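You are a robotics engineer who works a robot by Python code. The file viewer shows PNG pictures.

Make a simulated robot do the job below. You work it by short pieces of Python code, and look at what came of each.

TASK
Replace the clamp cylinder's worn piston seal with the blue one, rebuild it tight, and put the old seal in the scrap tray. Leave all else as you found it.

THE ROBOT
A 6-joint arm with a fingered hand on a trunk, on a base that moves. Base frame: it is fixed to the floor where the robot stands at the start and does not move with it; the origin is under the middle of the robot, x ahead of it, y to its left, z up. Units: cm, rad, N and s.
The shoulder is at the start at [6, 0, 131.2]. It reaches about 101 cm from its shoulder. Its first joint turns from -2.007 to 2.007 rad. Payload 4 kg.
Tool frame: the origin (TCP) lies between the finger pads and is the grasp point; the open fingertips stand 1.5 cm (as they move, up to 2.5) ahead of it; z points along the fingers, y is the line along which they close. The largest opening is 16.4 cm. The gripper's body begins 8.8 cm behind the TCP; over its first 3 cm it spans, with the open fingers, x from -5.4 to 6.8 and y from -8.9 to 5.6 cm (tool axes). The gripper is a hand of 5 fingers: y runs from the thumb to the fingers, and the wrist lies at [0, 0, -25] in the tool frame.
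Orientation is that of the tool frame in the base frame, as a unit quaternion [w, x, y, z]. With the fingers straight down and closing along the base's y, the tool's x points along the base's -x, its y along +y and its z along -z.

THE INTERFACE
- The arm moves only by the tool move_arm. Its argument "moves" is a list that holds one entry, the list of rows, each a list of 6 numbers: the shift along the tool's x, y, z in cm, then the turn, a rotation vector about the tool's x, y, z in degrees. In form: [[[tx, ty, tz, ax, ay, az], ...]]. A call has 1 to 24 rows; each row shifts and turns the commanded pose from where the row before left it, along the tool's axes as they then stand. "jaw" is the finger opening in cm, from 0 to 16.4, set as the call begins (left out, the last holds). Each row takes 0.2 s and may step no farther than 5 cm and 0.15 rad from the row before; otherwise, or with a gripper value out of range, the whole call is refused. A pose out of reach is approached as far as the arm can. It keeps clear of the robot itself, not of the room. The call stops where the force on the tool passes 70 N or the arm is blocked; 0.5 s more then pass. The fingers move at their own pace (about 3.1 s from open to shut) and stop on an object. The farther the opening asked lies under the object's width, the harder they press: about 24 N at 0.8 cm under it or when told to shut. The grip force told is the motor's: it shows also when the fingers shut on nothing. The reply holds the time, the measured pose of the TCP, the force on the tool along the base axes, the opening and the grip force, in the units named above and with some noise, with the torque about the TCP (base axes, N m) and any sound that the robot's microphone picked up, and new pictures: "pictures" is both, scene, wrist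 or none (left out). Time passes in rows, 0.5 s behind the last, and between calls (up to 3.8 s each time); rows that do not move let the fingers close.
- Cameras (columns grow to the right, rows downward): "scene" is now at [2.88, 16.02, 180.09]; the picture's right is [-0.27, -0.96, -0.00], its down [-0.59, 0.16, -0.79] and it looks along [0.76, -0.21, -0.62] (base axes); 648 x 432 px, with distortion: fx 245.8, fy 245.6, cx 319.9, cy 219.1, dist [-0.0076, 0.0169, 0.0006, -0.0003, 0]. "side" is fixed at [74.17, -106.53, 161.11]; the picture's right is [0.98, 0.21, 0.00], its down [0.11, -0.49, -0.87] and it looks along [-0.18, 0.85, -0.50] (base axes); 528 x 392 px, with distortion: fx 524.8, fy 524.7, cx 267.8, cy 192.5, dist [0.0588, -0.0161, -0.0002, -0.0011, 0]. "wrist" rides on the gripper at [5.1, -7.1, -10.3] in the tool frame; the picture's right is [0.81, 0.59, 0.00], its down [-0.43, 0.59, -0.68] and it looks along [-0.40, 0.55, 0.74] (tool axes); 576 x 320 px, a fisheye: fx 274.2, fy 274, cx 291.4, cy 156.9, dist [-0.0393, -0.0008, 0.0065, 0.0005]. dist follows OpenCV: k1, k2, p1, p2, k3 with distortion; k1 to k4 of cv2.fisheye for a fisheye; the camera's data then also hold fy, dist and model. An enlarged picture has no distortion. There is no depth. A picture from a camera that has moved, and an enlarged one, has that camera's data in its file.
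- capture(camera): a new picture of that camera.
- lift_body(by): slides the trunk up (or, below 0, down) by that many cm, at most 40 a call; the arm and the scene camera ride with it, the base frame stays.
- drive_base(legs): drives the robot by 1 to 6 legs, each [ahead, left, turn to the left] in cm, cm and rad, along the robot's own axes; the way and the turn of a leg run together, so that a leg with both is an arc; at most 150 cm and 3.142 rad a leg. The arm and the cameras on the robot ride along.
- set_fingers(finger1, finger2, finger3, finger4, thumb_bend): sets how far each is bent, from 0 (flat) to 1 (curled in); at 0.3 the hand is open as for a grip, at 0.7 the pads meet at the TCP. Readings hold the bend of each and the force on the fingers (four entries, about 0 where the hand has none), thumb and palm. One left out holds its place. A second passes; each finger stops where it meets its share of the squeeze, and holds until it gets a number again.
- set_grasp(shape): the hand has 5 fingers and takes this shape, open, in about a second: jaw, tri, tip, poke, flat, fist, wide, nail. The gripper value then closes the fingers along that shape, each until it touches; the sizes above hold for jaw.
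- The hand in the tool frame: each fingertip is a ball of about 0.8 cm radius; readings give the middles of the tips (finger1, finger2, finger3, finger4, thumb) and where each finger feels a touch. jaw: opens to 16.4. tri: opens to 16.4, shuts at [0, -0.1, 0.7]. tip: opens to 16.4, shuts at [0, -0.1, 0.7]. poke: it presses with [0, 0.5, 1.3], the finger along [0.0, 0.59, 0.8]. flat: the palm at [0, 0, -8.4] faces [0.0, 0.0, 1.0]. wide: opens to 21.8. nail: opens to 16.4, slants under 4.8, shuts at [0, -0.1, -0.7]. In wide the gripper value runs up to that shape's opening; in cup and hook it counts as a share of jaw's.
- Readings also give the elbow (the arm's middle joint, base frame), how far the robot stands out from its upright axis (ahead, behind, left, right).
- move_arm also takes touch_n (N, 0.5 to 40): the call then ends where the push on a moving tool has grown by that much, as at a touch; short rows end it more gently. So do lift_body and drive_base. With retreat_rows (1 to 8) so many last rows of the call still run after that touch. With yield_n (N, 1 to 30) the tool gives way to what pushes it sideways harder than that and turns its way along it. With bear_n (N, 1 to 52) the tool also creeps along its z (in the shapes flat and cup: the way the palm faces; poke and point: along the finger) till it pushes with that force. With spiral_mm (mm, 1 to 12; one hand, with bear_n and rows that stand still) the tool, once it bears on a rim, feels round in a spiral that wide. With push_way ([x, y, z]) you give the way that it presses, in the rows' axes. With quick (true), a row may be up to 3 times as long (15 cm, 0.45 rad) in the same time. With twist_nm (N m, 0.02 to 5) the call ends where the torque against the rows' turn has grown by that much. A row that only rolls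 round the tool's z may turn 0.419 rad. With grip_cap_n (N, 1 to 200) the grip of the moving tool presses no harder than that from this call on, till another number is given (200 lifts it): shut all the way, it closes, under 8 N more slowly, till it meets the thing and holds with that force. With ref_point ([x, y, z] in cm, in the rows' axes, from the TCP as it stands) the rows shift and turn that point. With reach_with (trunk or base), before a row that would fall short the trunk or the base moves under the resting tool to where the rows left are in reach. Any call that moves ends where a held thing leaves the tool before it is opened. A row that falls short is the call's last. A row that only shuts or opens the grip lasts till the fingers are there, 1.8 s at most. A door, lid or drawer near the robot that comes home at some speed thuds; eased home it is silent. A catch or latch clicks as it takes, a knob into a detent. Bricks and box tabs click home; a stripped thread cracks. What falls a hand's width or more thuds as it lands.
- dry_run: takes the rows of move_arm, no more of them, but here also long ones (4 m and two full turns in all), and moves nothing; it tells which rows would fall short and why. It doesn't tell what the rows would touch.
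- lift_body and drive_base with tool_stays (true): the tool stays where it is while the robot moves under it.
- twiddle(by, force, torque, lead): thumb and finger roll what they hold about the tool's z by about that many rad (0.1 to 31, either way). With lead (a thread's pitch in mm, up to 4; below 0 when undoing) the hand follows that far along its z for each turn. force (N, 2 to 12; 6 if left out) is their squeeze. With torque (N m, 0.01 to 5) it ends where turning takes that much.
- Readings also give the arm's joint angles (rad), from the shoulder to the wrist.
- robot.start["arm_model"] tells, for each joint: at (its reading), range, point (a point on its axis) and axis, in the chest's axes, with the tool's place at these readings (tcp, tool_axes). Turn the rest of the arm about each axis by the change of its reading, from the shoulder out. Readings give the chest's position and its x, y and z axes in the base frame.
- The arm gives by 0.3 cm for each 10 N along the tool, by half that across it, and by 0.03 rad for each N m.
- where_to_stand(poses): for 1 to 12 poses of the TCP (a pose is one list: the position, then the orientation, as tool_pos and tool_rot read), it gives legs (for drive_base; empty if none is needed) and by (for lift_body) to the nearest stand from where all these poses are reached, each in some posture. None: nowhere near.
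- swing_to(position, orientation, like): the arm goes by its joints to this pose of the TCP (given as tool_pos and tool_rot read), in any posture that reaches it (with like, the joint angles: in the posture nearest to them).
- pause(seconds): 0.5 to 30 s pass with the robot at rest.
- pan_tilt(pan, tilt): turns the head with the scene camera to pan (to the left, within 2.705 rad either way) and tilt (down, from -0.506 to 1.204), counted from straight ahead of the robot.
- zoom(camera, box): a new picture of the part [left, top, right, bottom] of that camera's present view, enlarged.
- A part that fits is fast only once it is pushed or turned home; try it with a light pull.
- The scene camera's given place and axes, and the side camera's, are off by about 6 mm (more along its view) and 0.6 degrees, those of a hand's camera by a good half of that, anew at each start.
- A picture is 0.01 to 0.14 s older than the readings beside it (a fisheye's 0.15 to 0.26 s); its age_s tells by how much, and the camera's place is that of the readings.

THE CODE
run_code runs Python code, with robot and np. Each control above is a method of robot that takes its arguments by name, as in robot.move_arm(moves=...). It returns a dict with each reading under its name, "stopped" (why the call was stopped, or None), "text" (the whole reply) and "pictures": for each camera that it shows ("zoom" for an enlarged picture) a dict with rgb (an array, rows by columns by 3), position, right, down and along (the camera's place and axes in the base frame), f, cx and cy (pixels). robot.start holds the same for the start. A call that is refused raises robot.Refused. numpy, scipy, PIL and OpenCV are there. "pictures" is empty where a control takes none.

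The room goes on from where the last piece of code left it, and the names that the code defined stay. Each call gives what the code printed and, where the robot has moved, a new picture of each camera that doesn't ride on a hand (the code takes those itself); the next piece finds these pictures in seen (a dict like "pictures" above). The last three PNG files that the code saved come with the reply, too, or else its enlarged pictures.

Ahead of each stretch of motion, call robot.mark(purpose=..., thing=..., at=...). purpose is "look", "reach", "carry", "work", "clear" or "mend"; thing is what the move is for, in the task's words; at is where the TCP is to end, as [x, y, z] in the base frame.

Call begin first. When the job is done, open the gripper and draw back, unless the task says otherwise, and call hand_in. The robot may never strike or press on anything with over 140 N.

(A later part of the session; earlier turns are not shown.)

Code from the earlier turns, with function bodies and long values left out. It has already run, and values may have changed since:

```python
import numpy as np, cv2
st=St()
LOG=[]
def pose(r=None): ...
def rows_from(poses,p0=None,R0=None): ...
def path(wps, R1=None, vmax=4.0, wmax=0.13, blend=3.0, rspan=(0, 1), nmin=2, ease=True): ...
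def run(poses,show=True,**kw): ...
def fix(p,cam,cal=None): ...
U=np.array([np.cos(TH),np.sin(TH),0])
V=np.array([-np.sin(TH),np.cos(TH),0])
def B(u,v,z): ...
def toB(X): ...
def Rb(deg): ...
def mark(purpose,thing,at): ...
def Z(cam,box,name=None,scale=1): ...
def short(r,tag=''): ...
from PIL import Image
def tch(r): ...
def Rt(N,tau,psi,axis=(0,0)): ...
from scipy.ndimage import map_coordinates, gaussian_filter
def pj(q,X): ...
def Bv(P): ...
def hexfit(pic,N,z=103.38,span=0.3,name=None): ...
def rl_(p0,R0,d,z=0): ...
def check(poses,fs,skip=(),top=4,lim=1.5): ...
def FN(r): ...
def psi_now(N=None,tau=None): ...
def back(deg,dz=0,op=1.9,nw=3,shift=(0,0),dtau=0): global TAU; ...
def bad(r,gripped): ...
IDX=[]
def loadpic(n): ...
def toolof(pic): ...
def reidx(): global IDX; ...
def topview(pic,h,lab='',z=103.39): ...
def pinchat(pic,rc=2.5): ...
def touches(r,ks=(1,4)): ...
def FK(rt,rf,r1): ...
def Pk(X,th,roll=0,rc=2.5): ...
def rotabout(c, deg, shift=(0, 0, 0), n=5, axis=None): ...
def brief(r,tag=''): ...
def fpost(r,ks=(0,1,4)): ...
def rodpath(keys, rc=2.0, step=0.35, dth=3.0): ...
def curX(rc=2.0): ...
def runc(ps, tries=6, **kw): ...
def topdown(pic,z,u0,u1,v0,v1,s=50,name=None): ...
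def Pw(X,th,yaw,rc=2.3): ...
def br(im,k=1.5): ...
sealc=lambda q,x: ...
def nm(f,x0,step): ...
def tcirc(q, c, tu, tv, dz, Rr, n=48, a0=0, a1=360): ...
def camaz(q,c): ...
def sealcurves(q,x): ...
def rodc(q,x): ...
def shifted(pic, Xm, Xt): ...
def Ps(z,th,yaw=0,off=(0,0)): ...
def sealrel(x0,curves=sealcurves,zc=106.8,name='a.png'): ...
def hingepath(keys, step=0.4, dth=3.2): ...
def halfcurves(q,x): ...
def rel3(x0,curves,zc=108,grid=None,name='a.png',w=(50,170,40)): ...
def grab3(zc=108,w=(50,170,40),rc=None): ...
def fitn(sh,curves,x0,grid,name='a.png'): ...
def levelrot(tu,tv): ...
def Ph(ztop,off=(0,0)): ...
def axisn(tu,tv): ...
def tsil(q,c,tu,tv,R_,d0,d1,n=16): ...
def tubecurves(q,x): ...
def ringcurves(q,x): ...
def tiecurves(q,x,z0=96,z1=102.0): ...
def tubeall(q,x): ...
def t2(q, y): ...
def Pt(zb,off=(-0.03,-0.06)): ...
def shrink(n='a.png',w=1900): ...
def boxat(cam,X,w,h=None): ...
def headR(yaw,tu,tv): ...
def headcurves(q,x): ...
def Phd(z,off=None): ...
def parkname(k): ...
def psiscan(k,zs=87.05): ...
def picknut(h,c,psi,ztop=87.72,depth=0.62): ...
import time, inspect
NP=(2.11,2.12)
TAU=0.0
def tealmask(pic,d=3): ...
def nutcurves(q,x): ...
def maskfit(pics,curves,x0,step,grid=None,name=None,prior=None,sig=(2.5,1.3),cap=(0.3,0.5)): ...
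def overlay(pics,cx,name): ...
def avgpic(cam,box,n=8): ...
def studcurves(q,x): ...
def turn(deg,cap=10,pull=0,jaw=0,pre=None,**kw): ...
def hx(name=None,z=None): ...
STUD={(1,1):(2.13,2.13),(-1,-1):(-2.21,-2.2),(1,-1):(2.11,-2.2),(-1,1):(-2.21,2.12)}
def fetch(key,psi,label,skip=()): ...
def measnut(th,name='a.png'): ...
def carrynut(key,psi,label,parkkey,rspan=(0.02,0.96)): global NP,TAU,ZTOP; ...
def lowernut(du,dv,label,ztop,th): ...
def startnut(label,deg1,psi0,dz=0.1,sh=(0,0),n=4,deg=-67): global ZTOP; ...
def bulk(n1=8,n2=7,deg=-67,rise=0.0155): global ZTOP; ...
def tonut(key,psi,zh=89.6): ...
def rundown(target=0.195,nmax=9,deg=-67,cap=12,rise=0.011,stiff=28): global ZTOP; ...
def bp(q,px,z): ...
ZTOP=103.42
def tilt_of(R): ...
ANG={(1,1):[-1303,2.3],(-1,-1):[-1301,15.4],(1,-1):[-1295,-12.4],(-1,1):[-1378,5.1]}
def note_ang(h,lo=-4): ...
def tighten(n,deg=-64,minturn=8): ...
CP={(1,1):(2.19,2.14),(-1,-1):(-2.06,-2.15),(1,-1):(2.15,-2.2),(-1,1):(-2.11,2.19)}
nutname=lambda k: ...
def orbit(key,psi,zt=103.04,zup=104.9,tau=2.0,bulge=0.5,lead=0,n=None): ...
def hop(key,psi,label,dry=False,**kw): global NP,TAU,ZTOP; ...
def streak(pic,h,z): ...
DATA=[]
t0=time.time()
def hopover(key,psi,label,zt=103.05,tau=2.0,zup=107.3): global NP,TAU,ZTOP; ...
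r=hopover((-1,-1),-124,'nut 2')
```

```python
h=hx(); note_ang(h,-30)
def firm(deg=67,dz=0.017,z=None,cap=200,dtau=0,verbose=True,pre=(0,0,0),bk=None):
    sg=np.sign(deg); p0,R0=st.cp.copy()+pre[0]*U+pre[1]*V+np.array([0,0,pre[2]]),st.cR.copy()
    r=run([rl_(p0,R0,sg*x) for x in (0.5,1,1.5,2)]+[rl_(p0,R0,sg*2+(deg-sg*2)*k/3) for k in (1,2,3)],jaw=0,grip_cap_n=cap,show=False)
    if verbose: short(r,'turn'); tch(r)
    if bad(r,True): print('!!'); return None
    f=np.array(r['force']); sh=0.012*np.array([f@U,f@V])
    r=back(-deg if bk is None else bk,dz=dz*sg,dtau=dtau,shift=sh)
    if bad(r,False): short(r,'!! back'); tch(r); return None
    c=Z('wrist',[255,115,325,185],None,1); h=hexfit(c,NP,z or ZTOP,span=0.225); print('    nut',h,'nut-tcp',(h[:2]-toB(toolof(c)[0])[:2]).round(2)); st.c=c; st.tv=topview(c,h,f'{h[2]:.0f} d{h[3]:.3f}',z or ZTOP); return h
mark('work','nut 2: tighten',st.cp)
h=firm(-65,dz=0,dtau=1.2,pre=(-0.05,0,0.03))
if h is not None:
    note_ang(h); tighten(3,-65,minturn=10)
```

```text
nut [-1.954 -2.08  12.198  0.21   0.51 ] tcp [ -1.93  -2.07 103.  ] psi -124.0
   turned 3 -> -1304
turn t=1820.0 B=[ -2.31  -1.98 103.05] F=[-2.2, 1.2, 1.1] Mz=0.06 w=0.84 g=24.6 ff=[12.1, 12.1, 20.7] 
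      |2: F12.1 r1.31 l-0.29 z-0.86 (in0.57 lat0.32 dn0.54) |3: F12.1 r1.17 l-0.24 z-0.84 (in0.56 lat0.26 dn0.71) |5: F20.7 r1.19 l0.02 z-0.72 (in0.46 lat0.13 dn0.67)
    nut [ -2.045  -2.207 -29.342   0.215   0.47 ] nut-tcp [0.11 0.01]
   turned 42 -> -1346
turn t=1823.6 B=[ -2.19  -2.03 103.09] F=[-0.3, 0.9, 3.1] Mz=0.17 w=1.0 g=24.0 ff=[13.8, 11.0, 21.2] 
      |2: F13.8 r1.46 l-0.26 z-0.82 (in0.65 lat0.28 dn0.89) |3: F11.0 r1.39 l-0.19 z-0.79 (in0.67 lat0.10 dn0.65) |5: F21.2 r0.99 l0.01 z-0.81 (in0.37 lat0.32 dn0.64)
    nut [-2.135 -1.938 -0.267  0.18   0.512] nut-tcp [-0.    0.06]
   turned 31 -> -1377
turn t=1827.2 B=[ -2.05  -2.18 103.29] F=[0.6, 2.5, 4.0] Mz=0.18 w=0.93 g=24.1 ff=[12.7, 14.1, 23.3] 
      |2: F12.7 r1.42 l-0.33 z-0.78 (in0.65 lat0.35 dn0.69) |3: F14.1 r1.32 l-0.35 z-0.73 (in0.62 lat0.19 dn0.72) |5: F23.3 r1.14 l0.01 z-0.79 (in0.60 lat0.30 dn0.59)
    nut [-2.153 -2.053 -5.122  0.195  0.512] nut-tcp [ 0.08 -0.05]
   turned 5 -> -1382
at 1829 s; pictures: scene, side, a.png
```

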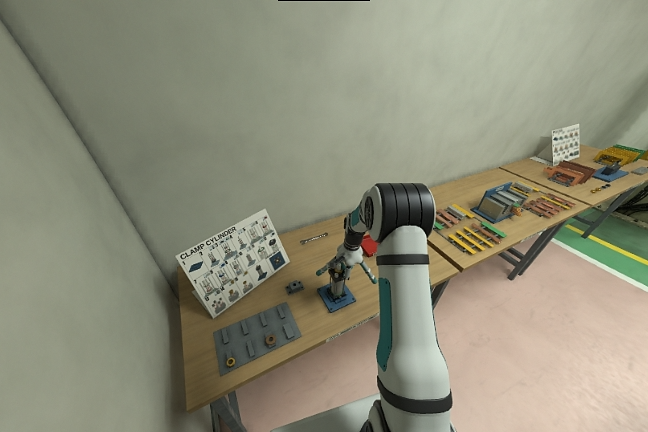

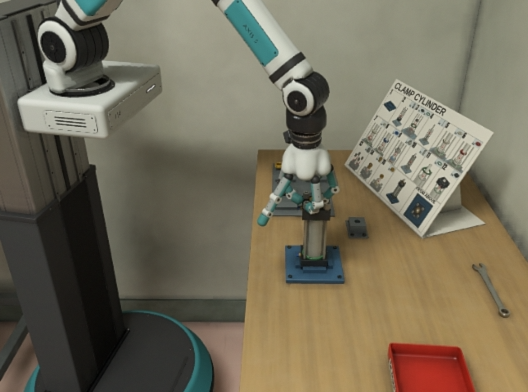

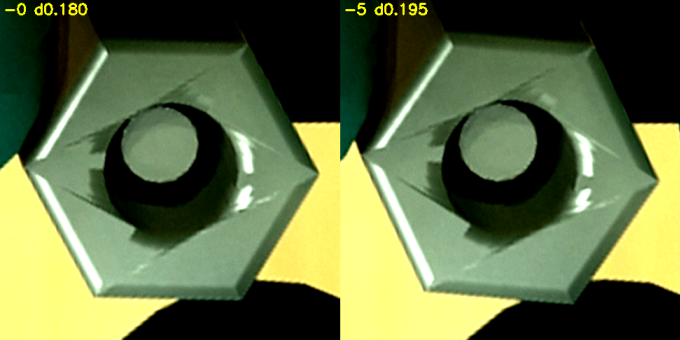

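```python
out=[]
for i,r in enumerate(LOG):
    if 'tool_pos' not in r or r['time_s']>800: continue
    p,R=pose(r); t=toB(p)
    if t[2]>104.5 or t[2]<101.8 or abs(abs(t[0])-2.15)>0.8 or abs(abs(t[1])-2.15)>0.8: continue
    if r['grasp_force']<5: continue
    M=Rb(0).T@R; out.append((r['time_s'],'%+d%+d'%(np.sign(t[0]),np.sign(t[1])),r.get('shape'),round(float(-np.degrees(np.arctan2(M[1,0],M[0,0])))),round(float(tilt_of(R))),r['moment'][2],r['grasp_force'],r['force']))
print(len(out))
for o in out[:150]: print('%.0f %s %s psi%d t%d M%.2f g%.0f'%o[:7],o[7])
```

```text
207
92 -1+1 tip psi-53 t0 M0.00 g19 [-4.0, 2.2, 3.5]
93 -1+1 tip psi-48 t0 M-0.02 g21 [-0.5, 2.5, 1.8]
130 +1+1 tip psi5 t0 M-0.01 g8 [0.2, -0.7, -0.1]
131 +1+1 tip psi22 t0 M-0.01 g7 [1.6, -0.5, -0.4]
132 +1+1 tip psi39 t0 M-0.05 g10 [1.4, 2.5, -0.2]
133 +1+1 tip psi56 t0 M-0.13 g10 [2.5, 2.6, 0.4]
137 +1+1 tip psi49 t0 M-0.06 g7 [2.0, 2.8, 0.1]
140 +1+1 tip psi49 t0 M-0.06 g6 [0.0, 1.7, -0.7]
144 +1+1 tip psi49 t0 M-0.07 g7 [0.3, 1.1, 0.0]
148 +1+1 tip psi49 t0 M-0.09 g8 [-0.5, 2.6, 0.0]
152 +1+1 tip psi49 t0 M-0.05 g8 [0.4, 1.7, -0.5]
155 +1+1 tip psi49 t0 M-0.07 g7 [0.0, 0.0, 0.4]
159 +1+1 tip psi49 t0 M-0.09 g8 [0.7, 2.7, 0.4]
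164 +1+1 tip psi-3 t0 M-0.04 g12 [-0.1, 1.0, 0.6]
165 +1+1 tip psi12 t0 M-0.08 g17 [-1.9, 0.2, -0.6]
166 +1+1 tip psi24 t0 M-0.08 g17 [-2.6, 1.2, 0.7]
166 +1+1 tip psi36 t0 M-0.04 g17 [-2.5, -3.4, 1.3]
167 +1+1 tip psi48 t0 M-0.08 g17 [-1.3, -3.0, 1.6]
178 +1+1 tip psi49 t0 M-0.02 g12 [1.0, 2.9, 0.4]
208 +1+1 tip psi-137 t0 M-0.02 g16 [-1.5, 1.0, 1.5]
209 +1+1 tip psi-122 t0 M0.05 g20 [-3.0, 3.4, 8.5]
242 +1+1 tip psi-136 t0 M-0.03 g6 [-0.3, 1.3, 0.2]
243 +1+1 tip psi-101 t0 M-0.04 g6 [-0.3, -1.6, -1.3]
251 +1+1 fingers psi-162 t0 M0.00 g8 [0.6, 0.5, -0.3]
252 +1+1 fingers psi-150 t0 M-0.01 g7 [-0.2, 1.3, 0.0]
252 +1+1 fingers psi-138 t0 M-0.01 g8 [-3.8, 5.0, 12.2]
253 +1+1 fingers psi-138 t0 M-0.04 g8 [0.3, 1.9, 0.0]
260 +1+1 nail psi-118 t0 M0.00 g7 [0.5, -0.3, 1.0]
261 +1+1 nail psi-118 t0 M-0.02 g9 [2.5, -0.1, 0.2]
262 +1+1 nail psi-118 t0 M-0.03 g15 [1.7, 0.1, 0.3]
262 +1+1 nail psi-118 t0 M-0.02 g24 [1.0, -0.2, 0.1]
263 +1+1 nail psi-112 t0 M-0.07 g24 [1.4, 2.3, 0.1]
263 +1+1 nail psi-106 t0 M-0.10 g24 [0.4, 2.1, -0.3]
264 +1+1 nail psi-106 t0 M-0.10 g24 [0.1, 2.0, 0.6]
265 +1+1 nail psi-102 t0 M-0.20 g24 [0.1, 2.1, 0.7]
265 +1+1 nail psi-97 t0 M-0.46 g24 [-0.8, 3.0, 2.3]
266 +1+1 nail psi-110 t0 M-0.07 g24 [1.1, 2.9, -0.8]
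270 +1+1 nail psi-155 t15 M0.01 g17 [0.2, -0.4, 0.4]
271 +1+1 nail psi-130 t15 M-0.07 g23 [0.2, -0.8, 0.4]
272 +1+1 nail psi-105 t15 M-0.07 g22 [0.3, 2.3, -0.4]
273 +1+1 nail psi-83 t15 M-0.07 g24 [-1.6, 1.7, 1.4]
278 +1+1 nail psi-83 t15 M0.01 g24 [-0.8, 2.2, 0.3]
282 +1+1 nail psi-83 t15 M-0.03 g19 [-0.3, 2.1, 1.5]
286 +1+1 nail psi-83 t15 M-0.02 g24 [-0.7, 1.7, 2.2]
290 +1+1 nail psi-84 t15 M-0.04 g10 [-2.5, 0.8, 0.8]
294 +1+1 nail psi-84 t15 M-0.02 g7 [-0.1, -0.1, 0.8]
298 +1+1 nail psi-84 t15 M0.03 g7 [0.5, 0.6, -0.6]
302 +1+1 nail psi-83 t15 M-0.02 g9 [1.3, 1.4, 0.3]
306 +1+1 nail psi-84 t15 M0.01 g10 [1.0, 2.1, -0.9]
311 +1+1 nail psi-84 t15 M0.02 g10 [-1.7, 0.4, -2.0]
314 +1+1 nail psi-85 t15 M-0.03 g7 [-0.4, 0.3, 1.1]
318 +1+1 nail psi-85 t15 M-0.02 g7 [-0.2, -0.4, 0.4]
322 +1+1 nail psi-85 t15 M0.01 g10 [0.8, 0.5, -0.2]
326 +1+1 nail psi-85 t15 M-0.02 g8 [0.1, 0.5, 1.4]
329 +1+1 nail psi-85 t15 M0.01 g10 [0.4, 0.4, -0.9]
333 +1+1 nail psi-85 t15 M-0.01 g10 [-1.5, 1.4, -1.3]
337 +1+1 nail psi-85 t15 M0.00 g7 [-0.1, 0.3, 0.1]
341 +1+1 nail psi-85 t15 M-0.02 g8 [0.9, 1.8, 0.6]
344 +1+1 nail psi-85 t15 M-0.01 g7 [0.8, -0.2, 0.3]
348 +1+1 nail psi-85 t15 M0.00 g10 [1.6, 1.0, 0.5]
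352 +1+1 nail psi-85 t15 M0.00 g10 [-1.0, 0.6, 0.5]
355 +1+1 nail psi-85 t15 M-0.03 g10 [0.4, 0.9, -4.0]
365 +1+1 nail psi-82 t15 M0.02 g10 [-1.2, 0.1, 0.5]
369 +1+1 nail psi-82 t15 M-0.02 g10 [1.1, 2.8, 0.5]
372 +1+1 nail psi-82 t15 M0.00 g7 [0.3, 2.0, 1.7]
376 +1+1 nail psi-82 t15 M-0.02 g10 [0.6, 1.6, 0.5]
379 +1+1 nail psi-82 t15 M-0.02 g10 [1.5, 1.3, 0.1]
382 +1+1 nail psi-82 t15 M0.01 g9 [1.0, 2.0, 0.2]
386 +1+1 nail psi-82 t15 M-0.03 g10 [1.8, 2.5, -0.2]
389 +1+1 nail psi-82 t15 M-0.02 g7 [1.3, 2.4, 0.3]
392 +1+1 nail psi-82 t15 M0.01 g9 [1.7, 2.1, -0.3]
395 +1+1 nail psi-82 t15 M0.02 g8 [1.5, 2.2, -0.1]
399 +1+1 nail psi-82 t15 M-0.01 g11 [0.9, 2.2, 0.6]
402 +1+1 nail psi-82 t15 M0.02 g9 [0.5, 2.1, -0.5]
405 +1+1 nail psi-82 t15 M-0.03 g7 [0.5, 0.4, 0.5]
408 +1+1 nail psi-82 t15 M0.08 g7 [0.3, -0.1, -0.9]
412 +1+1 nail psi-81 t15 M0.02 g7 [0.8, 0.7, 0.5]
415 +1+1 nail psi-82 t15 M-0.04 g7 [-1.2, 1.2, 0.5]
418 +1+1 nail psi-82 t15 M0.00 g10 [-2.0, 2.6, 1.9]
422 +1+1 nail psi-82 t15 M-0.01 g10 [0.7, 0.8, 0.1]
437 -1-1 nail psi173 t15 M-0.02 g24 [-1.5, -0.6, 1.2]
438 -1-1 nail psi-163 t15 M-0.14 g24 [0.2, 0.9, 2.3]
439 -1-1 nail psi-140 t15 M-0.07 g25 [-2.1, -1.0, 2.9]
440 -1-1 nail psi-117 t15 M-0.07 g24 [-0.9, -2.7, 2.0]
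445 -1-1 nail psi-117 t15 M-0.07 g24 [-2.5, -3.8, 0.7]
450 -1-1 nail psi-114 t15 M-0.19 g24 [0.0, -2.1, 0.1]
451 -1-1 nail psi-107 t15 M-0.18 g24 [-0.8, -2.7, 0.8]
451 -1-1 nail psi-103 t15 M-0.15 g24 [1.3, -2.2, 0.0]
455 -1-1 nail psi-155 t15 M-0.12 g24 [0.3, -2.3, 0.2]
456 -1-1 nail psi-135 t15 M-0.09 g24 [0.3, -1.8, -0.6]
456 -1-1 nail psi-115 t15 M-0.04 g24 [-1.8, -1.9, -1.3]
460 -1-1 nail psi-117 t15 M0.00 g13 [-4.3, -1.8, 1.3]
464 -1-1 nail psi-117 t15 M-0.01 g10 [1.7, -2.2, 0.9]
467 -1-1 nail psi-117 t15 M0.00 g10 [1.1, -0.8, 0.0]
470 -1-1 nail psi-117 t15 M-0.02 g7 [-0.3, 0.5, 1.6]
473 -1-1 nail psi-117 t15 M0.00 g9 [-0.5, -0.4, -0.2]
476 -1-1 nail psi-117 t14 M-0.03 g7 [0.2, -0.3, -0.8]
480 -1-1 nail psi-117 t14 M-0.01 g10 [-1.0, 0.2, 1.1]
483 -1-1 nail psi-117 t14 M-0.01 g10 [-0.7, 0.9, 0.2]
486 -1-1 nail psi-117 t14 M-0.02 g10 [0.0, -2.1, 0.9]
489 -1-1 nail psi-117 t13 M-0.01 g8 [0.1, -0.5, -0.3]
492 -1-1 nail psi-117 t13 M-0.04 g10 [0.4, 0.6, 0.2]
495 -1-1 nail psi-117 t13 M-0.01 g10 [1.9, -1.3, 0.4]
499 -1-1 nail psi-117 t12 M-0.04 g7 [-0.1, 0.9, 0.3]
502 -1-1 nail psi-117 t12 M-0.03 g7 [-0.1, -1.1, 0.2]
505 -1-1 nail psi-117 t12 M-0.04 g7 [0.4, -0.2, -0.5]
508 -1-1 nail psi-118 t11 M0.00 g10 [1.5, 0.6, -1.0]
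512 -1-1 nail psi-117 t11 M-0.03 g11 [0.6, 1.6, -1.2]
515 -1-1 nail psi-117 t11 M0.00 g10 [0.6, 0.3, -0.1]
518 -1-1 nail psi-117 t11 M-0.03 g7 [0.7, 1.0, -0.9]
521 -1-1 nail psi-118 t10 M0.00 g10 [0.2, 2.1, -0.1]
524 -1-1 nail psi-118 t10 M-0.01 g7 [0.3, 0.2, -0.4]
528 -1-1 nail psi-118 t10 M-0.02 g10 [-2.3, 2.1, 0.1]
531 -1-1 nail psi-118 t9 M0.01 g10 [-2.2, -0.3, 0.6]
535 -1-1 nail psi-118 t9 M0.00 g10 [0.0, 1.0, -0.3]
538 -1-1 nail psi-118 t9 M-0.02 g10 [-1.3, -0.8, 0.2]
543 -1-1 nail psi-118 t8 M0.03 g10 [-0.7, 1.0, -0.8]
546 -1-1 nail psi-118 t8 M0.03 g10 [0.4, 0.0, -0.4]
562 +1-1 nail psi-46 t15 M-0.16 g24 [1.4, 1.6, 0.0]
563 +1-1 nail psi-23 t15 M-0.06 g24 [1.2, 0.4, 2.8]
567 +1-1 nail psi-25 t15 M-0.11 g24 [0.4, -1.6, 2.6]
572 +1-1 nail psi-25 t15 M-0.10 g24 [-2.8, -2.8, 5.9]
578 +1-1 nail psi-25 t15 M-0.06 g22 [1.2, -0.8, 0.4]
583 +1-1 nail psi-53 t15 M-0.06 g19 [-1.3, -1.0, 0.3]
583 +1-1 nail psi-49 t15 M-0.05 g24 [-0.2, -0.9, 0.0]
584 +1-1 nail psi-46 t15 M-0.16 g24 [0.8, -0.3, 0.1]
584 +1-1 nail psi-41 t15 M-0.19 g24 [-1.0, -1.7, 0.8]
585 +1-1 nail psi-38 t15 M-0.18 g24 [-0.4, -2.1, -0.5]
586 +1-1 nail psi-32 t15 M-0.10 g24 [-2.5, -3.2, 0.3]
587 +1-1 nail psi-25 t15 M-0.09 g24 [-2.4, -2.1, 0.8]
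591 +1-1 nail psi-91 t15 M-0.01 g24 [-0.9, 0.7, 0.1]
592 +1-1 nail psi-51 t15 M-0.13 g24 [1.6, 1.0, 0.0]
593 +1-1 nail psi-47 t15 M-0.16 g24 [2.0, -0.2, 0.0]
593 +1-1 nail psi-44 t15 M-0.20 g24 [2.5, 0.2, 0.6]
594 +1-1 nail psi-41 t15 M-0.21 g24 [3.1, -1.2, 0.3]
594 +1-1 nail psi-34 t15 M-0.23 g24 [2.3, -2.2, -0.1]
595 +1-1 nail psi-24 t15 M-0.07 g24 [1.5, -0.3, 0.3]
598 +1-1 nail psi-96 t15 M-0.01 g17 [0.5, -0.3, 0.8]
599 +1-1 nail psi-96 t15 M-0.02 g17 [1.5, -0.1, 0.3]
600 +1-1 nail psi-96 t15 M0.00 g18 [0.6, 0.8, 1.3]
600 +1-1 nail psi-96 t15 M0.01 g17 [-0.1, -0.2, -0.1]
601 +1-1 nail psi-49 t15 M-0.08 g24 [1.9, 0.5, -0.5]
602 +1-1 nail psi-45 t15 M-0.18 g24 [1.0, 1.3, -0.6]
603 +1-1 nail psi-40 t15 M-0.20 g24 [1.5, 1.2, 0.4]
603 +1-1 nail psi-37 t15 M-0.20 g24 [2.5, 0.0, 1.0]
604 +1-1 nail psi-36 t15 M-0.21 g24 [2.8, -1.1, 0.8]
605 +1-1 nail psi-33 t15 M-0.18 g24 [2.7, -1.1, 0.1]
605 +1-1 nail psi-31 t15 M-0.13 g24 [2.4, -0.9, 0.5]
609 +1-1 nail psi-93 t15 M0.00 g19 [-0.2, 0.6, -0.3]
610 +1-1 nail psi-87 t15 M-0.03 g24 [-0.1, 1.1, -0.4]
at 1829 s; pictures: none, as the robot has not moved
```

```python
CP[(-1,-1)]=tuple(toB(st.cp)[:2]); print(toB(st.cp),TAU,psi_now())
def psi_now(N=None,tau=None):
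    R0=Rt(np.sign(NP if N is None else N),TAU if tau is None else tau,-110); M=R0.T@st.cR
    return -110-np.degrees(np.arctan2(M[1,0],M[0,0]))
ps=orbit((-1,1),-212,zt=103.07,tau=3.2,lead=-6); 
q0=np.array(st.r['joint angles']); print(q0)
print(robot.dry_run(moves=[rows_from(ps+[rl_(*ps[-1],-33),rl_(*ps[-1],-65)])])['text'][:600])
```

```text
[ -2.121  -2.091 103.072] 3.2 -123.99999999999999
[0.244 0.712 0.    1.691 0.084 0.719 0.087]
every row is in reach
fingertips at the last pose, as now bent (base frame): [[64.9, -18.5, 104.1], [59.3, -9.3, 103.7], [59.1, -7.2, 103.6], [63.4, 3.2, 103.7], [62.3, -8.0, 103.9]]
at 1829 s; pictures: scene, side
```

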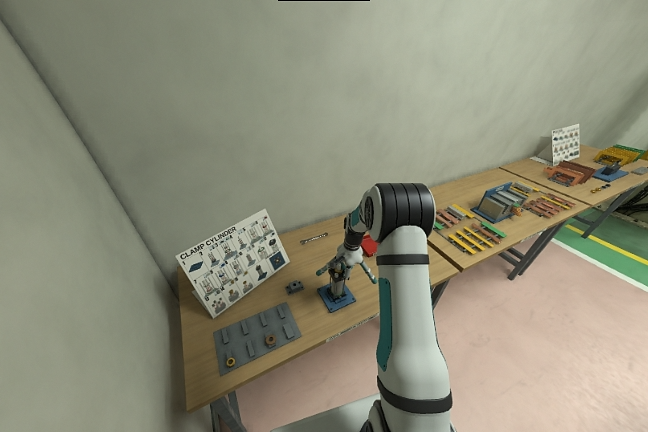

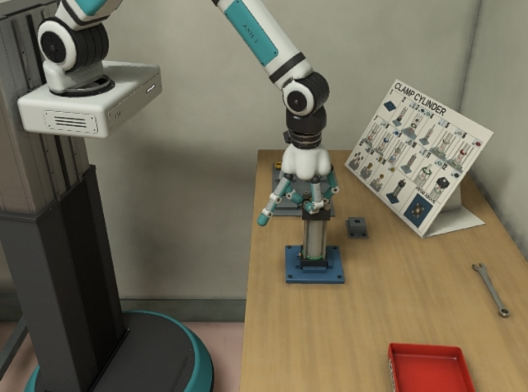

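```python
def pull_stroke(deg=-63,bk=None,dtau=0,pre=(0,0,0),rate=6.0,doback=True):
    key=tuple(int(x) for x in np.sign(NP)); ps0=psi_now(); A=(ps0-ANG[key][1])%60
    if A<8: A+=60 if A+72<abs(deg) else 0
    p0,R0=st.cp.copy()+pre[0]*U+pre[1]*V+np.array([0,0,pre[2]]),st.cR.copy()
    rows=[0.5,1,1.5,2]; a=max(min(A,abs(deg)-10),2)
    if a>4: rows+=list(np.linspace(2,a,int(np.ceil((a-2)/20))+1)[1:])
    rows+=list(np.linspace(a,abs(deg),int(np.ceil((abs(deg)-a)/rate))+1)[1:])
    r=run([rl_(p0,R0,-x) for x in rows],jaw=0,grip_cap_n=200,show=False); short(r,'turn A=%.0f'%A); tch(r)
    if r['stopped'] or np.linalg.norm(r['force'])>10: print('!!'); return None
    f=np.array(r['force']); sh=0.012*np.array([f@U,f@V])
    r=back(-deg if bk is None else bk,dz=0,dtau=dtau,shift=sh)
    if bad(r,False): short(r,'! back'); tch(r)
    h=hx(); d=note_ang(h,-8); Image.fromarray(st.tv).save('a.png'); return d
r=hop((-1,1),-213,'nut 4',zt=103.07,tau=3.2,lead=-6)
if r: mark('work','nut 4: tighten',st.cp); pull_stroke(-62)
```

```text
clear: [('rod', 0.49, 'f2', 15), ('bush', 1.05, 'f2', 15), ('nut+1-1', 1.18, 'f2', 0)]
  clear: [('rod', 0.49, 'f2', 13), ('nut-1+1', 1.42, 'f3', 13), ('nut-1-1', 1.45, 'f2', 13)]
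19
at t=1833.5 B=[ -1.97   2.2  102.95] F=[0.3, 0.0, -0.1] Mz=-0.01 w=1.97 g=0.0 ff=[0.0, 0.0, 0.0] 
   nut [-1.999  2.092  4.912  0.175  0.527] tcp [ -2.12   2.04 102.92] psi -213.0
   turned -0 -> -1378
turn A=22 t=1836.4 B=[ -2.15   2.28 103.08] F=[-0.1, 0.9, 2.6] Mz=0.1 w=0.84 g=24.1 ff=[13.8, 15.6, 22.6] 
      |2: F13.8 r1.19 l-0.22 z-0.79 (in0.36 lat0.07 dn0.47) |3: F15.6 r1.17 l-0.21 z-0.79 (in0.52 lat0.24 dn0.67) |5: F22.6 r1.14 l0.04 z-0.71 (in0.31 lat-0.07 dn0.66)
   nut [-1.974  2.266  0.203  0.2    0.543] tcp [ -2.     2.29 102.99] psi -213.0
   turned 5 -> -1383
at 1838 s; pictures: scene, side, a.png
```

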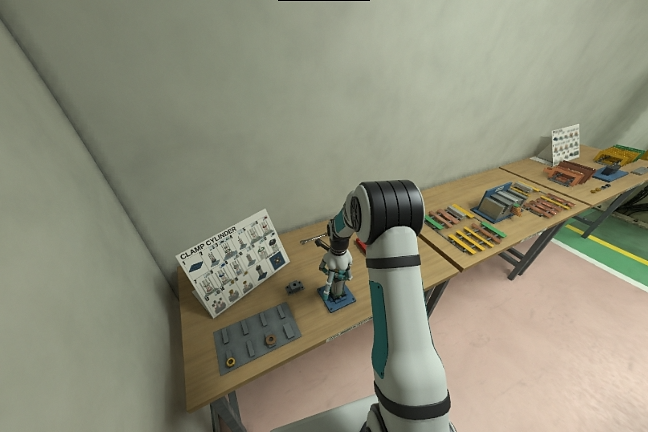

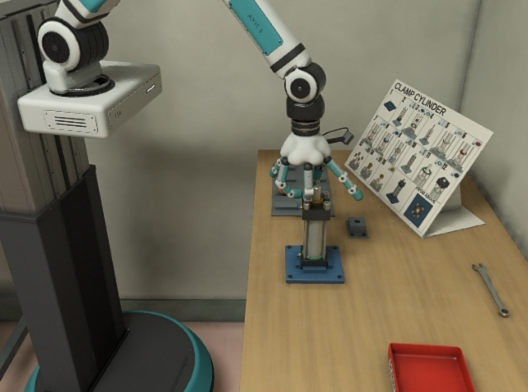

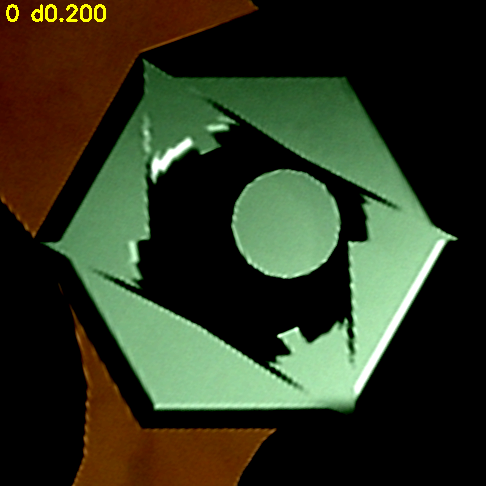

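```python
for o in out[150:]: print('%.0f %s %s psi%d t%d M%.2f g%.0f'%o[:7],o[7])
out2=[]
for i,r in enumerate(LOG):
    if 'tool_pos' not in r or not 800<r['time_s']<1010: continue
    p,R=pose(r); t=toB(p)
    if t[2]>104.5 or t[2]<101.8 or abs(abs(t[0])-2.15)>0.8 or abs(abs(t[1])-2.15)>0.8: continue
    if r['grasp_force']<5: continue
    M=Rb(0).T@R; o=(r['time_s'],'%+d%+d'%(np.sign(t[0]),np.sign(t[1])),r.get('shape'),round(float(-np.degrees(np.arctan2(M[1,0],M[0,0])))),round(float(tilt_of(R))),r['moment'][2],r['grasp_force'],r['force']); out2.append(o)
for o in out2[:90]: print('%.0f %s %s psi%d t%d M%.2f g%.0f'%o[:7],o[7])
for n,cam,d in IDX:
    if cam!='wrist' or not (380<n<452 or 555<n<600 or 1190<n<1285): continue
    p,R=toolof(d); t=toB(p)
    if t[2]>103.9 or t[2]<102 or d['f']<2000: continue
    key=(int(np.sign(t[0])),int(np.sign(t[1]))); pic=loadpic(n); h=hexfit(pic,STUD[key],103.38,span=0.15); a,E=streak(pic,h,103.38); M=Rb(0).T@R
    print(n,key,'hex %.0f d %.3f s %.2f ang %.0f'%(h[2],h[3],h[4],a),'psi %.0f tilt %.0f'%(-np.degrees(np.arctan2(M[1,0],M[0,0])),tilt_of(R)))
```

```text
-2.9, 2.0]
663 +1-1 nail psi-23 t15 M-0.24 g24 [1.0, -2.1, -0.3]
668 +1-1 nail psi-70 t15 M0.00 g24 [0.3, -0.7, 0.5]
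669 +1-1 nail psi-21 t15 M-0.21 g24 [1.5, -2.7, -0.1]
670 +1-1 nail psi-18 t15 M-0.20 g24 [2.2, -1.7, -0.3]
671 +1-1 nail psi-14 t15 M-0.23 g24 [2.6, -2.1, -0.6]
679 +1-1 nail psi118 t15 M-0.02 g17 [-1.8, -0.7, 0.0]
681 +1-1 nail psi160 t15 M-0.11 g24 [-2.8, -0.1, 0.9]
682 +1-1 nail psi165 t15 M-0.19 g24 [-3.4, 0.0, 0.9]
683 +1-1 nail psi169 t15 M-0.18 g24 [-2.9, -1.7, 3.1]
692 -1+1 nail psi99 t14 M-0.03 g18 [-1.2, 1.8, -0.5]
693 -1+1 nail psi124 t15 M-0.16 g24 [-1.7, 0.4, 0.1]
694 -1+1 nail psi128 t15 M-0.20 g24 [-1.1, 0.4, -0.1]
696 -1+1 nail psi133 t15 M-0.18 g24 [-1.6, -1.4, 0.6]
697 -1+1 nail psi138 t15 M-0.12 g24 [-2.7, 1.0, 1.7]
698 -1+1 nail psi143 t15 M-0.10 g24 [0.3, -0.5, 1.9]
699 -1+1 nail psi147 t14 M-0.07 g24 [2.1, -0.6, 2.6]
700 -1+1 nail psi152 t15 M-0.02 g24 [1.3, -0.6, 3.1]
704 -1+1 nail psi99 t15 M-0.03 g17 [-1.5, 1.5, -0.5]
705 -1+1 nail psi146 t15 M-0.08 g24 [-1.8, 1.3, 0.4]
722 +1-1 nail psi-102 t15 M-0.04 g24 [0.8, -2.2, 0.2]
724 +1-1 nail psi-79 t15 M-0.15 g24 [0.8, -2.4, 2.4]
725 +1-1 nail psi-74 t15 M-0.18 g24 [2.9, -2.6, 2.8]
726 +1-1 nail psi-69 t15 M-0.09 g24 [3.1, -1.6, 0.8]
727 +1-1 nail psi-64 t15 M-0.04 g24 [3.0, -3.2, 1.5]
731 +1-1 nail psi-102 t15 M0.00 g20 [-1.4, -1.6, 0.2]
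733 +1-1 nail psi-80 t15 M-0.12 g24 [-1.5, -0.9, 0.0]
734 +1-1 nail psi-76 t15 M-0.16 g24 [-1.1, -1.4, -0.2]
735 +1-1 nail psi-72 t15 M-0.17 g24 [-1.0, -1.3, 0.1]
736 +1-1 nail psi-68 t15 M-0.14 g24 [-1.2, -1.7, 1.1]
738 +1-1 nail psi-68 t15 M-0.02 g24 [-0.8, -1.1, 1.3]
739 +1-1 nail psi-68 t15 M-0.03 g24 [-0.4, -1.0, -0.2]
753 +1-1 nail psi-104 t2 M0.02 g17 [-0.8, -1.4, -0.3]
754 +1-1 nail psi-82 t2 M-0.21 g24 [0.7, 0.2, 1.8]
755 +1-1 nail psi-78 t2 M-0.13 g24 [0.6, 0.8, 3.0]
756 +1-1 nail psi-73 t2 M-0.18 g24 [0.1, 0.6, 3.6]
757 +1-1 nail psi-69 t3 M-0.08 g24 [-0.3, 0.9, 4.0]
758 +1-1 nail psi-65 t2 M-0.10 g24 [-0.4, 0.2, 2.4]
815 +1-1 nail psi-79 t12 M-0.11 g24 [0.3, 1.1, 1.3]
816 +1-1 nail psi-32 t12 M-0.01 g24 [1.5, -1.1, 0.5]
817 +1-1 nail psi-27 t12 M-0.06 g24 [1.8, -1.3, -0.1]
818 +1-1 nail psi-23 t12 M-0.09 g25 [3.1, -0.8, 2.0]
821 +1-1 nail psi-103 t12 M-0.01 g17 [1.6, -0.8, 0.6]
822 +1-1 nail psi-103 t12 M0.00 g16 [0.8, -1.4, 0.9]
823 +1-1 nail psi-78 t12 M-0.14 g24 [2.5, -1.9, -0.3]
824 +1-1 nail psi-74 t12 M-0.10 g24 [2.1, -1.5, -0.6]
825 +1-1 nail psi-70 t12 M-0.08 g24 [3.5, -2.4, 0.9]
826 +1-1 nail psi-32 t12 M-0.07 g24 [1.5, 0.9, -0.3]
830 +1-1 nail psi-81 t12 M-0.06 g24 [-0.6, 1.3, -0.6]
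831 +1-1 nail psi-57 t12 M-0.05 g24 [0.1, 1.6, -0.5]
832 +1-1 nail psi-31 t12 M-0.06 g24 [-0.6, 2.0, 0.2]
835 +1-1 nail psi-30 t12 M-0.05 g14 [2.2, -0.9, -0.7]
838 +1-1 nail psi-29 t12 M0.01 g13 [1.8, -0.5, 0.3]
842 +1-1 nail psi-29 t12 M-0.05 g14 [2.8, -1.1, -0.1]
845 +1-1 nail psi-29 t12 M-0.06 g14 [2.2, 0.4, 0.9]
849 +1-1 nail psi-30 t12 M-0.01 g24 [-0.2, -1.6, 0.3]
853 +1-1 nail psi-30 t12 M-0.02 g24 [-2.1, -2.0, 0.5]
857 +1-1 nail psi-29 t12 M-0.02 g18 [0.1, -1.0, 0.4]
860 +1-1 nail psi-29 t12 M-0.03 g18 [-0.8, -1.5, 0.5]
864 +1-1 nail psi-30 t11 M-0.03 g18 [-0.2, -1.6, 0.3]
868 +1-1 nail psi-29 t11 M0.01 g18 [0.2, 0.9, -0.5]
871 +1-1 nail psi-30 t11 M-0.02 g18 [-0.1, -0.8, 1.0]
875 +1-1 nail psi-30 t10 M0.03 g18 [0.7, -0.5, -0.4]
879 +1-1 nail psi-30 t10 M0.01 g15 [-0.2, 0.5, 0.7]
882 +1-1 nail psi-29 t11 M0.01 g18 [-1.3, 1.1, 0.9]
886 +1-1 nail psi-30 t10 M0.02 g18 [-0.5, -2.2, 0.4]
890 +1-1 nail psi-29 t10 M0.00 g18 [1.7, 0.1, 0.1]
894 +1-1 nail psi-28 t10 M0.01 g10 [2.0, 1.5, 0.0]
897 +1-1 nail psi-28 t9 M-0.01 g10 [1.5, 1.9, -0.3]
900 +1-1 nail psi-28 t10 M-0.01 g10 [0.0, -0.4, 0.1]
903 +1-1 nail psi-28 t9 M0.00 g7 [0.9, 1.4, 0.3]
907 +1-1 nail psi-28 t9 M-0.03 g10 [-0.3, 0.3, -0.1]
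910 +1-1 nail psi-28 t9 M-0.01 g10 [0.5, 1.2, -0.1]
913 +1-1 nail psi-28 t8 M-0.05 g10 [-1.6, -0.2, 0.5]
916 +1-1 nail psi-28 t8 M0.04 g10 [1.9, -0.8, 1.2]
920 +1-1 nail psi-28 t8 M-0.02 g10 [0.6, -0.2, 0.4]
923 +1-1 nail psi-30 t8 M0.00 g12 [-0.8, -2.0, 1.0]
927 +1-1 nail psi-29 t8 M-0.02 g12 [-0.3, -2.1, -0.3]
930 +1-1 nail psi-29 t7 M-0.04 g12 [0.1, 0.4, 0.4]
934 +1-1 nail psi-28 t7 M-0.01 g12 [0.5, 0.2, -0.1]
948 -1+1 nail psi-47 t11 M-0.08 g23 [-1.6, 0.5, 1.4]
950 -1+1 nail psi-37 t11 M-0.07 g24 [-1.8, 0.0, 2.1]
957 -1+1 nail psi-65 t11 M0.02 g17 [1.0, 1.2, 0.3]
959 -1+1 nail psi-47 t11 M-0.11 g24 [1.0, 2.4, -1.8]
960 -1+1 nail psi-41 t11 M-0.08 g25 [1.0, 0.4, 0.2]
961 -1+1 nail psi-35 t11 M-0.11 g24 [0.0, 0.7, -0.1]
962 -1+1 nail psi-29 t11 M-0.12 g24 [-2.3, 0.3, 0.2]
965 -1+1 nail psi-21 t10 M-0.06 g24 [-3.1, 1.5, -0.4]
969 -1+1 nail psi-66 t13 M-0.03 g17 [-0.5, -0.1, -0.1]
971 -1+1 nail psi-42 t13 M-0.05 g24 [1.8, 1.8, -0.7]
972 -1+1 nail psi-36 t13 M-0.11 g24 [2.4, 2.5, 0.4]
973 -1+1 nail psi-30 t13 M-0.11 g25 [0.6, 1.0, 0.6]
974 -1+1 nail psi-24 t13 M-0.04 g24 [-1.2, 1.5, 0.5]
976 -1+1 nail psi-18 t13 M-0.05 g24 [-3.5, 1.4, 3.5]
979 -1+1 nail psi-62 t13 M-0.04 g18 [0.6, 0.1, 0.6]
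981 -1+1 nail psi-33 t13 M-0.06 g24 [-0.1, -0.5, 0.4]
981 -1+1 nail psi-26 t13 M-0.12 g24 [1.2, 0.4, 0.5]
982 -1+1 nail psi-18 t13 M-0.07 g24 [0.2, 1.1, 1.4]
983 -1+1 nail psi-10 t13 M-0.11 g24 [-2.6, 1.2, 0.4]
984 -1+1 nail psi-3 t13 M-0.08 g24 [-1.7, 0.7, 1.0]
985 -1+1 nail psi5 t13 M-0.12 g24 [-2.3, 0.6, 3.0]
990 -1+1 nail psi-18 t13 M-0.07 g24 [0.4, 0.0, -0.1]
991 -1+1 nail psi-11 t13 M-0.11 g24 [1.3, 0.5, -0.1]
993 -1+1 nail psi-5 t13 M-0.07 g24 [-2.7, 1.2, 0.8]
994 -1+1 nail psi2 t13 M-0.05 g24 [-2.4, 0.0, 0.1]
995 -1+1 nail psi8 t13 M-0.10 g24 [-2.4, -0.2, 2.7]
1001 -1+1 nail psi-10 t2 M-0.10 g24 [0.1, 1.1, 0.2]
1002 -1+1 nail psi-4 t2 M-0.09 g24 [1.1, 1.0, 2.0]
1004 -1+1 nail psi3 t2 M-0.11 g24 [0.5, 0.4, 2.8]
1005 -1+1 nail psi9 t2 M-0.09 g24 [1.6, 1.8, 1.9]
1006 -1+1 nail psi16 t2 M-0.07 g24 [1.0, 2.4, 2.0]
413 (1, 1) hex -19 d 0.195 s 0.51 ang 41 psi -117 tilt 1
431 (1, 1) hex 12 d 0.190 s 0.59 ang 72 psi -155 tilt 15
435 (1, 1) hex 7 d 0.205 s 0.58 ang 127 psi -155 tilt 15
438 (1, 1) hex 9 d 0.215 s 0.57 ang 9 psi -155 tilt 15
441 (1, 1) hex 13 d 0.225 s 0.56 ang 73 psi -155 tilt 15
445 (1, 1) hex 8 d 0.255 s 0.59 ang 128 psi -155 tilt 15
450 (1, 1) hex 11 d 0.280 s 0.57 ang 71 psi -155 tilt 15
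561 (-1, -1) hex 2 d 0.155 s 0.47 ang 2 psi 173 tilt 15
569 (-1, -1) hex 5 d 0.150 s 0.47 ang 5 psi 173 tilt 15
574 (-1, -1) hex -9 d 0.890 s 0.22 ang 111 psi 173 tilt 15
585 (-1, -1) hex 0 d 0.265 s 0.28 ang 60 psi 169 tilt 15
591 (-1, -1) hex 4 d 0.160 s 0.45 ang 64 psi 173 tilt 15
594 (-1, -1) hex 25 d 0.190 s 0.31 ang 85 psi -117 tilt 15
1200 (-1, 1) hex 1 d 0.155 s 0.52 ang 1 psi -63 tilt 11
1203 (-1, 1) hex -9 d 0.115 s 0.18 ang 171 psi -47 tilt 11
1205 (-1, 1) hex 6 d 0.170 s 0.21 ang 6 psi -37 tilt 11
1208 (-1, 1) hex 9 d 0.165 s 0.49 ang 9 psi -19 tilt 11
1216 (-1, 1) hex 18 d 0.155 s 0.21 ang 78 psi -29 tilt 11
1219 (-1, 1) hex 16 d 0.170 s 0.20 ang 16 psi -21 tilt 11
1221 (-1, 1) hex 14 d 0.160 s 0.53 ang 14 psi -65 tilt 10
1230 (-1, 1) hex 27 d 0.180 s 0.26 ang 27 psi -18 tilt 13
1233 (-1, 1) hex 23 d 0.165 s 0.58 ang 23 psi -62 tilt 13
1241 (-1, 1) hex -23 d 0.175 s 0.34 ang 37 psi 5 tilt 13
1244 (-1, 1) hex -23 d 0.170 s 0.56 ang 37 psi -52 tilt 13
1247 (-1, 1) hex -15 d 0.180 s 0.35 ang 105 psi -12 tilt 13
1249 (-1, 1) hex -12 d 0.185 s 0.37 ang 108 psi -5 tilt 13
1251 (-1, 1) hex -10 d 0.170 s 0.20 ang 110 psi 2 tilt 13
1253 (-1, 1) hex -13 d 0.680 s 0.19 ang 167 psi 8 tilt 13
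1257 (-1, 1) hex -15 d 0.170 s 0.47 ang 45 psi -40 tilt 2
1261 (-1, 1) hex -2 d 0.170 s 0.23 ang 178 psi -4 tilt 2
1263 (-1, 1) hex -2 d 0.165 s 0.23 ang 178 psi 2 tilt 2
1265 (-1, 1) hex 12 d 0.185 s 0.24 ang 12 psi 9 tilt 2
1267 (-1, 1) hex 13 d 0.170 s 0.23 ang 13 psi 16 tilt 2
1270 (-1, 1) hex 16 d 0.180 s 0.53 ang 76 psi -64 tilt 2
1273 (-1, 1) hex 15 d 0.190 s 0.53 ang 135 psi -65 tilt 2
1277 (-1, 1) hex 21 d 0.205 s 0.52 ang 21 psi -62 tilt 2
1280 (-1, 1) hex 29 d 0.225 s 0.52 ang 89 psi -62 tilt 2
1283 (-1, 1) hex -22 d 0.250 s 0.48 ang 158 psi -62 tilt 2
at 1838 s; pictures: none, as the robot has not moved
```

```python
c1=Z('side',[455,250,528,330],'a.png',1.5)
c2=Z('scene',[292,222,338,253],'b.png',1.5)
c3=Z('side',[340,70,500,240],'c.png',2)
```

```text
at 1838 s; pictures: a.png, b.png, c.png
```

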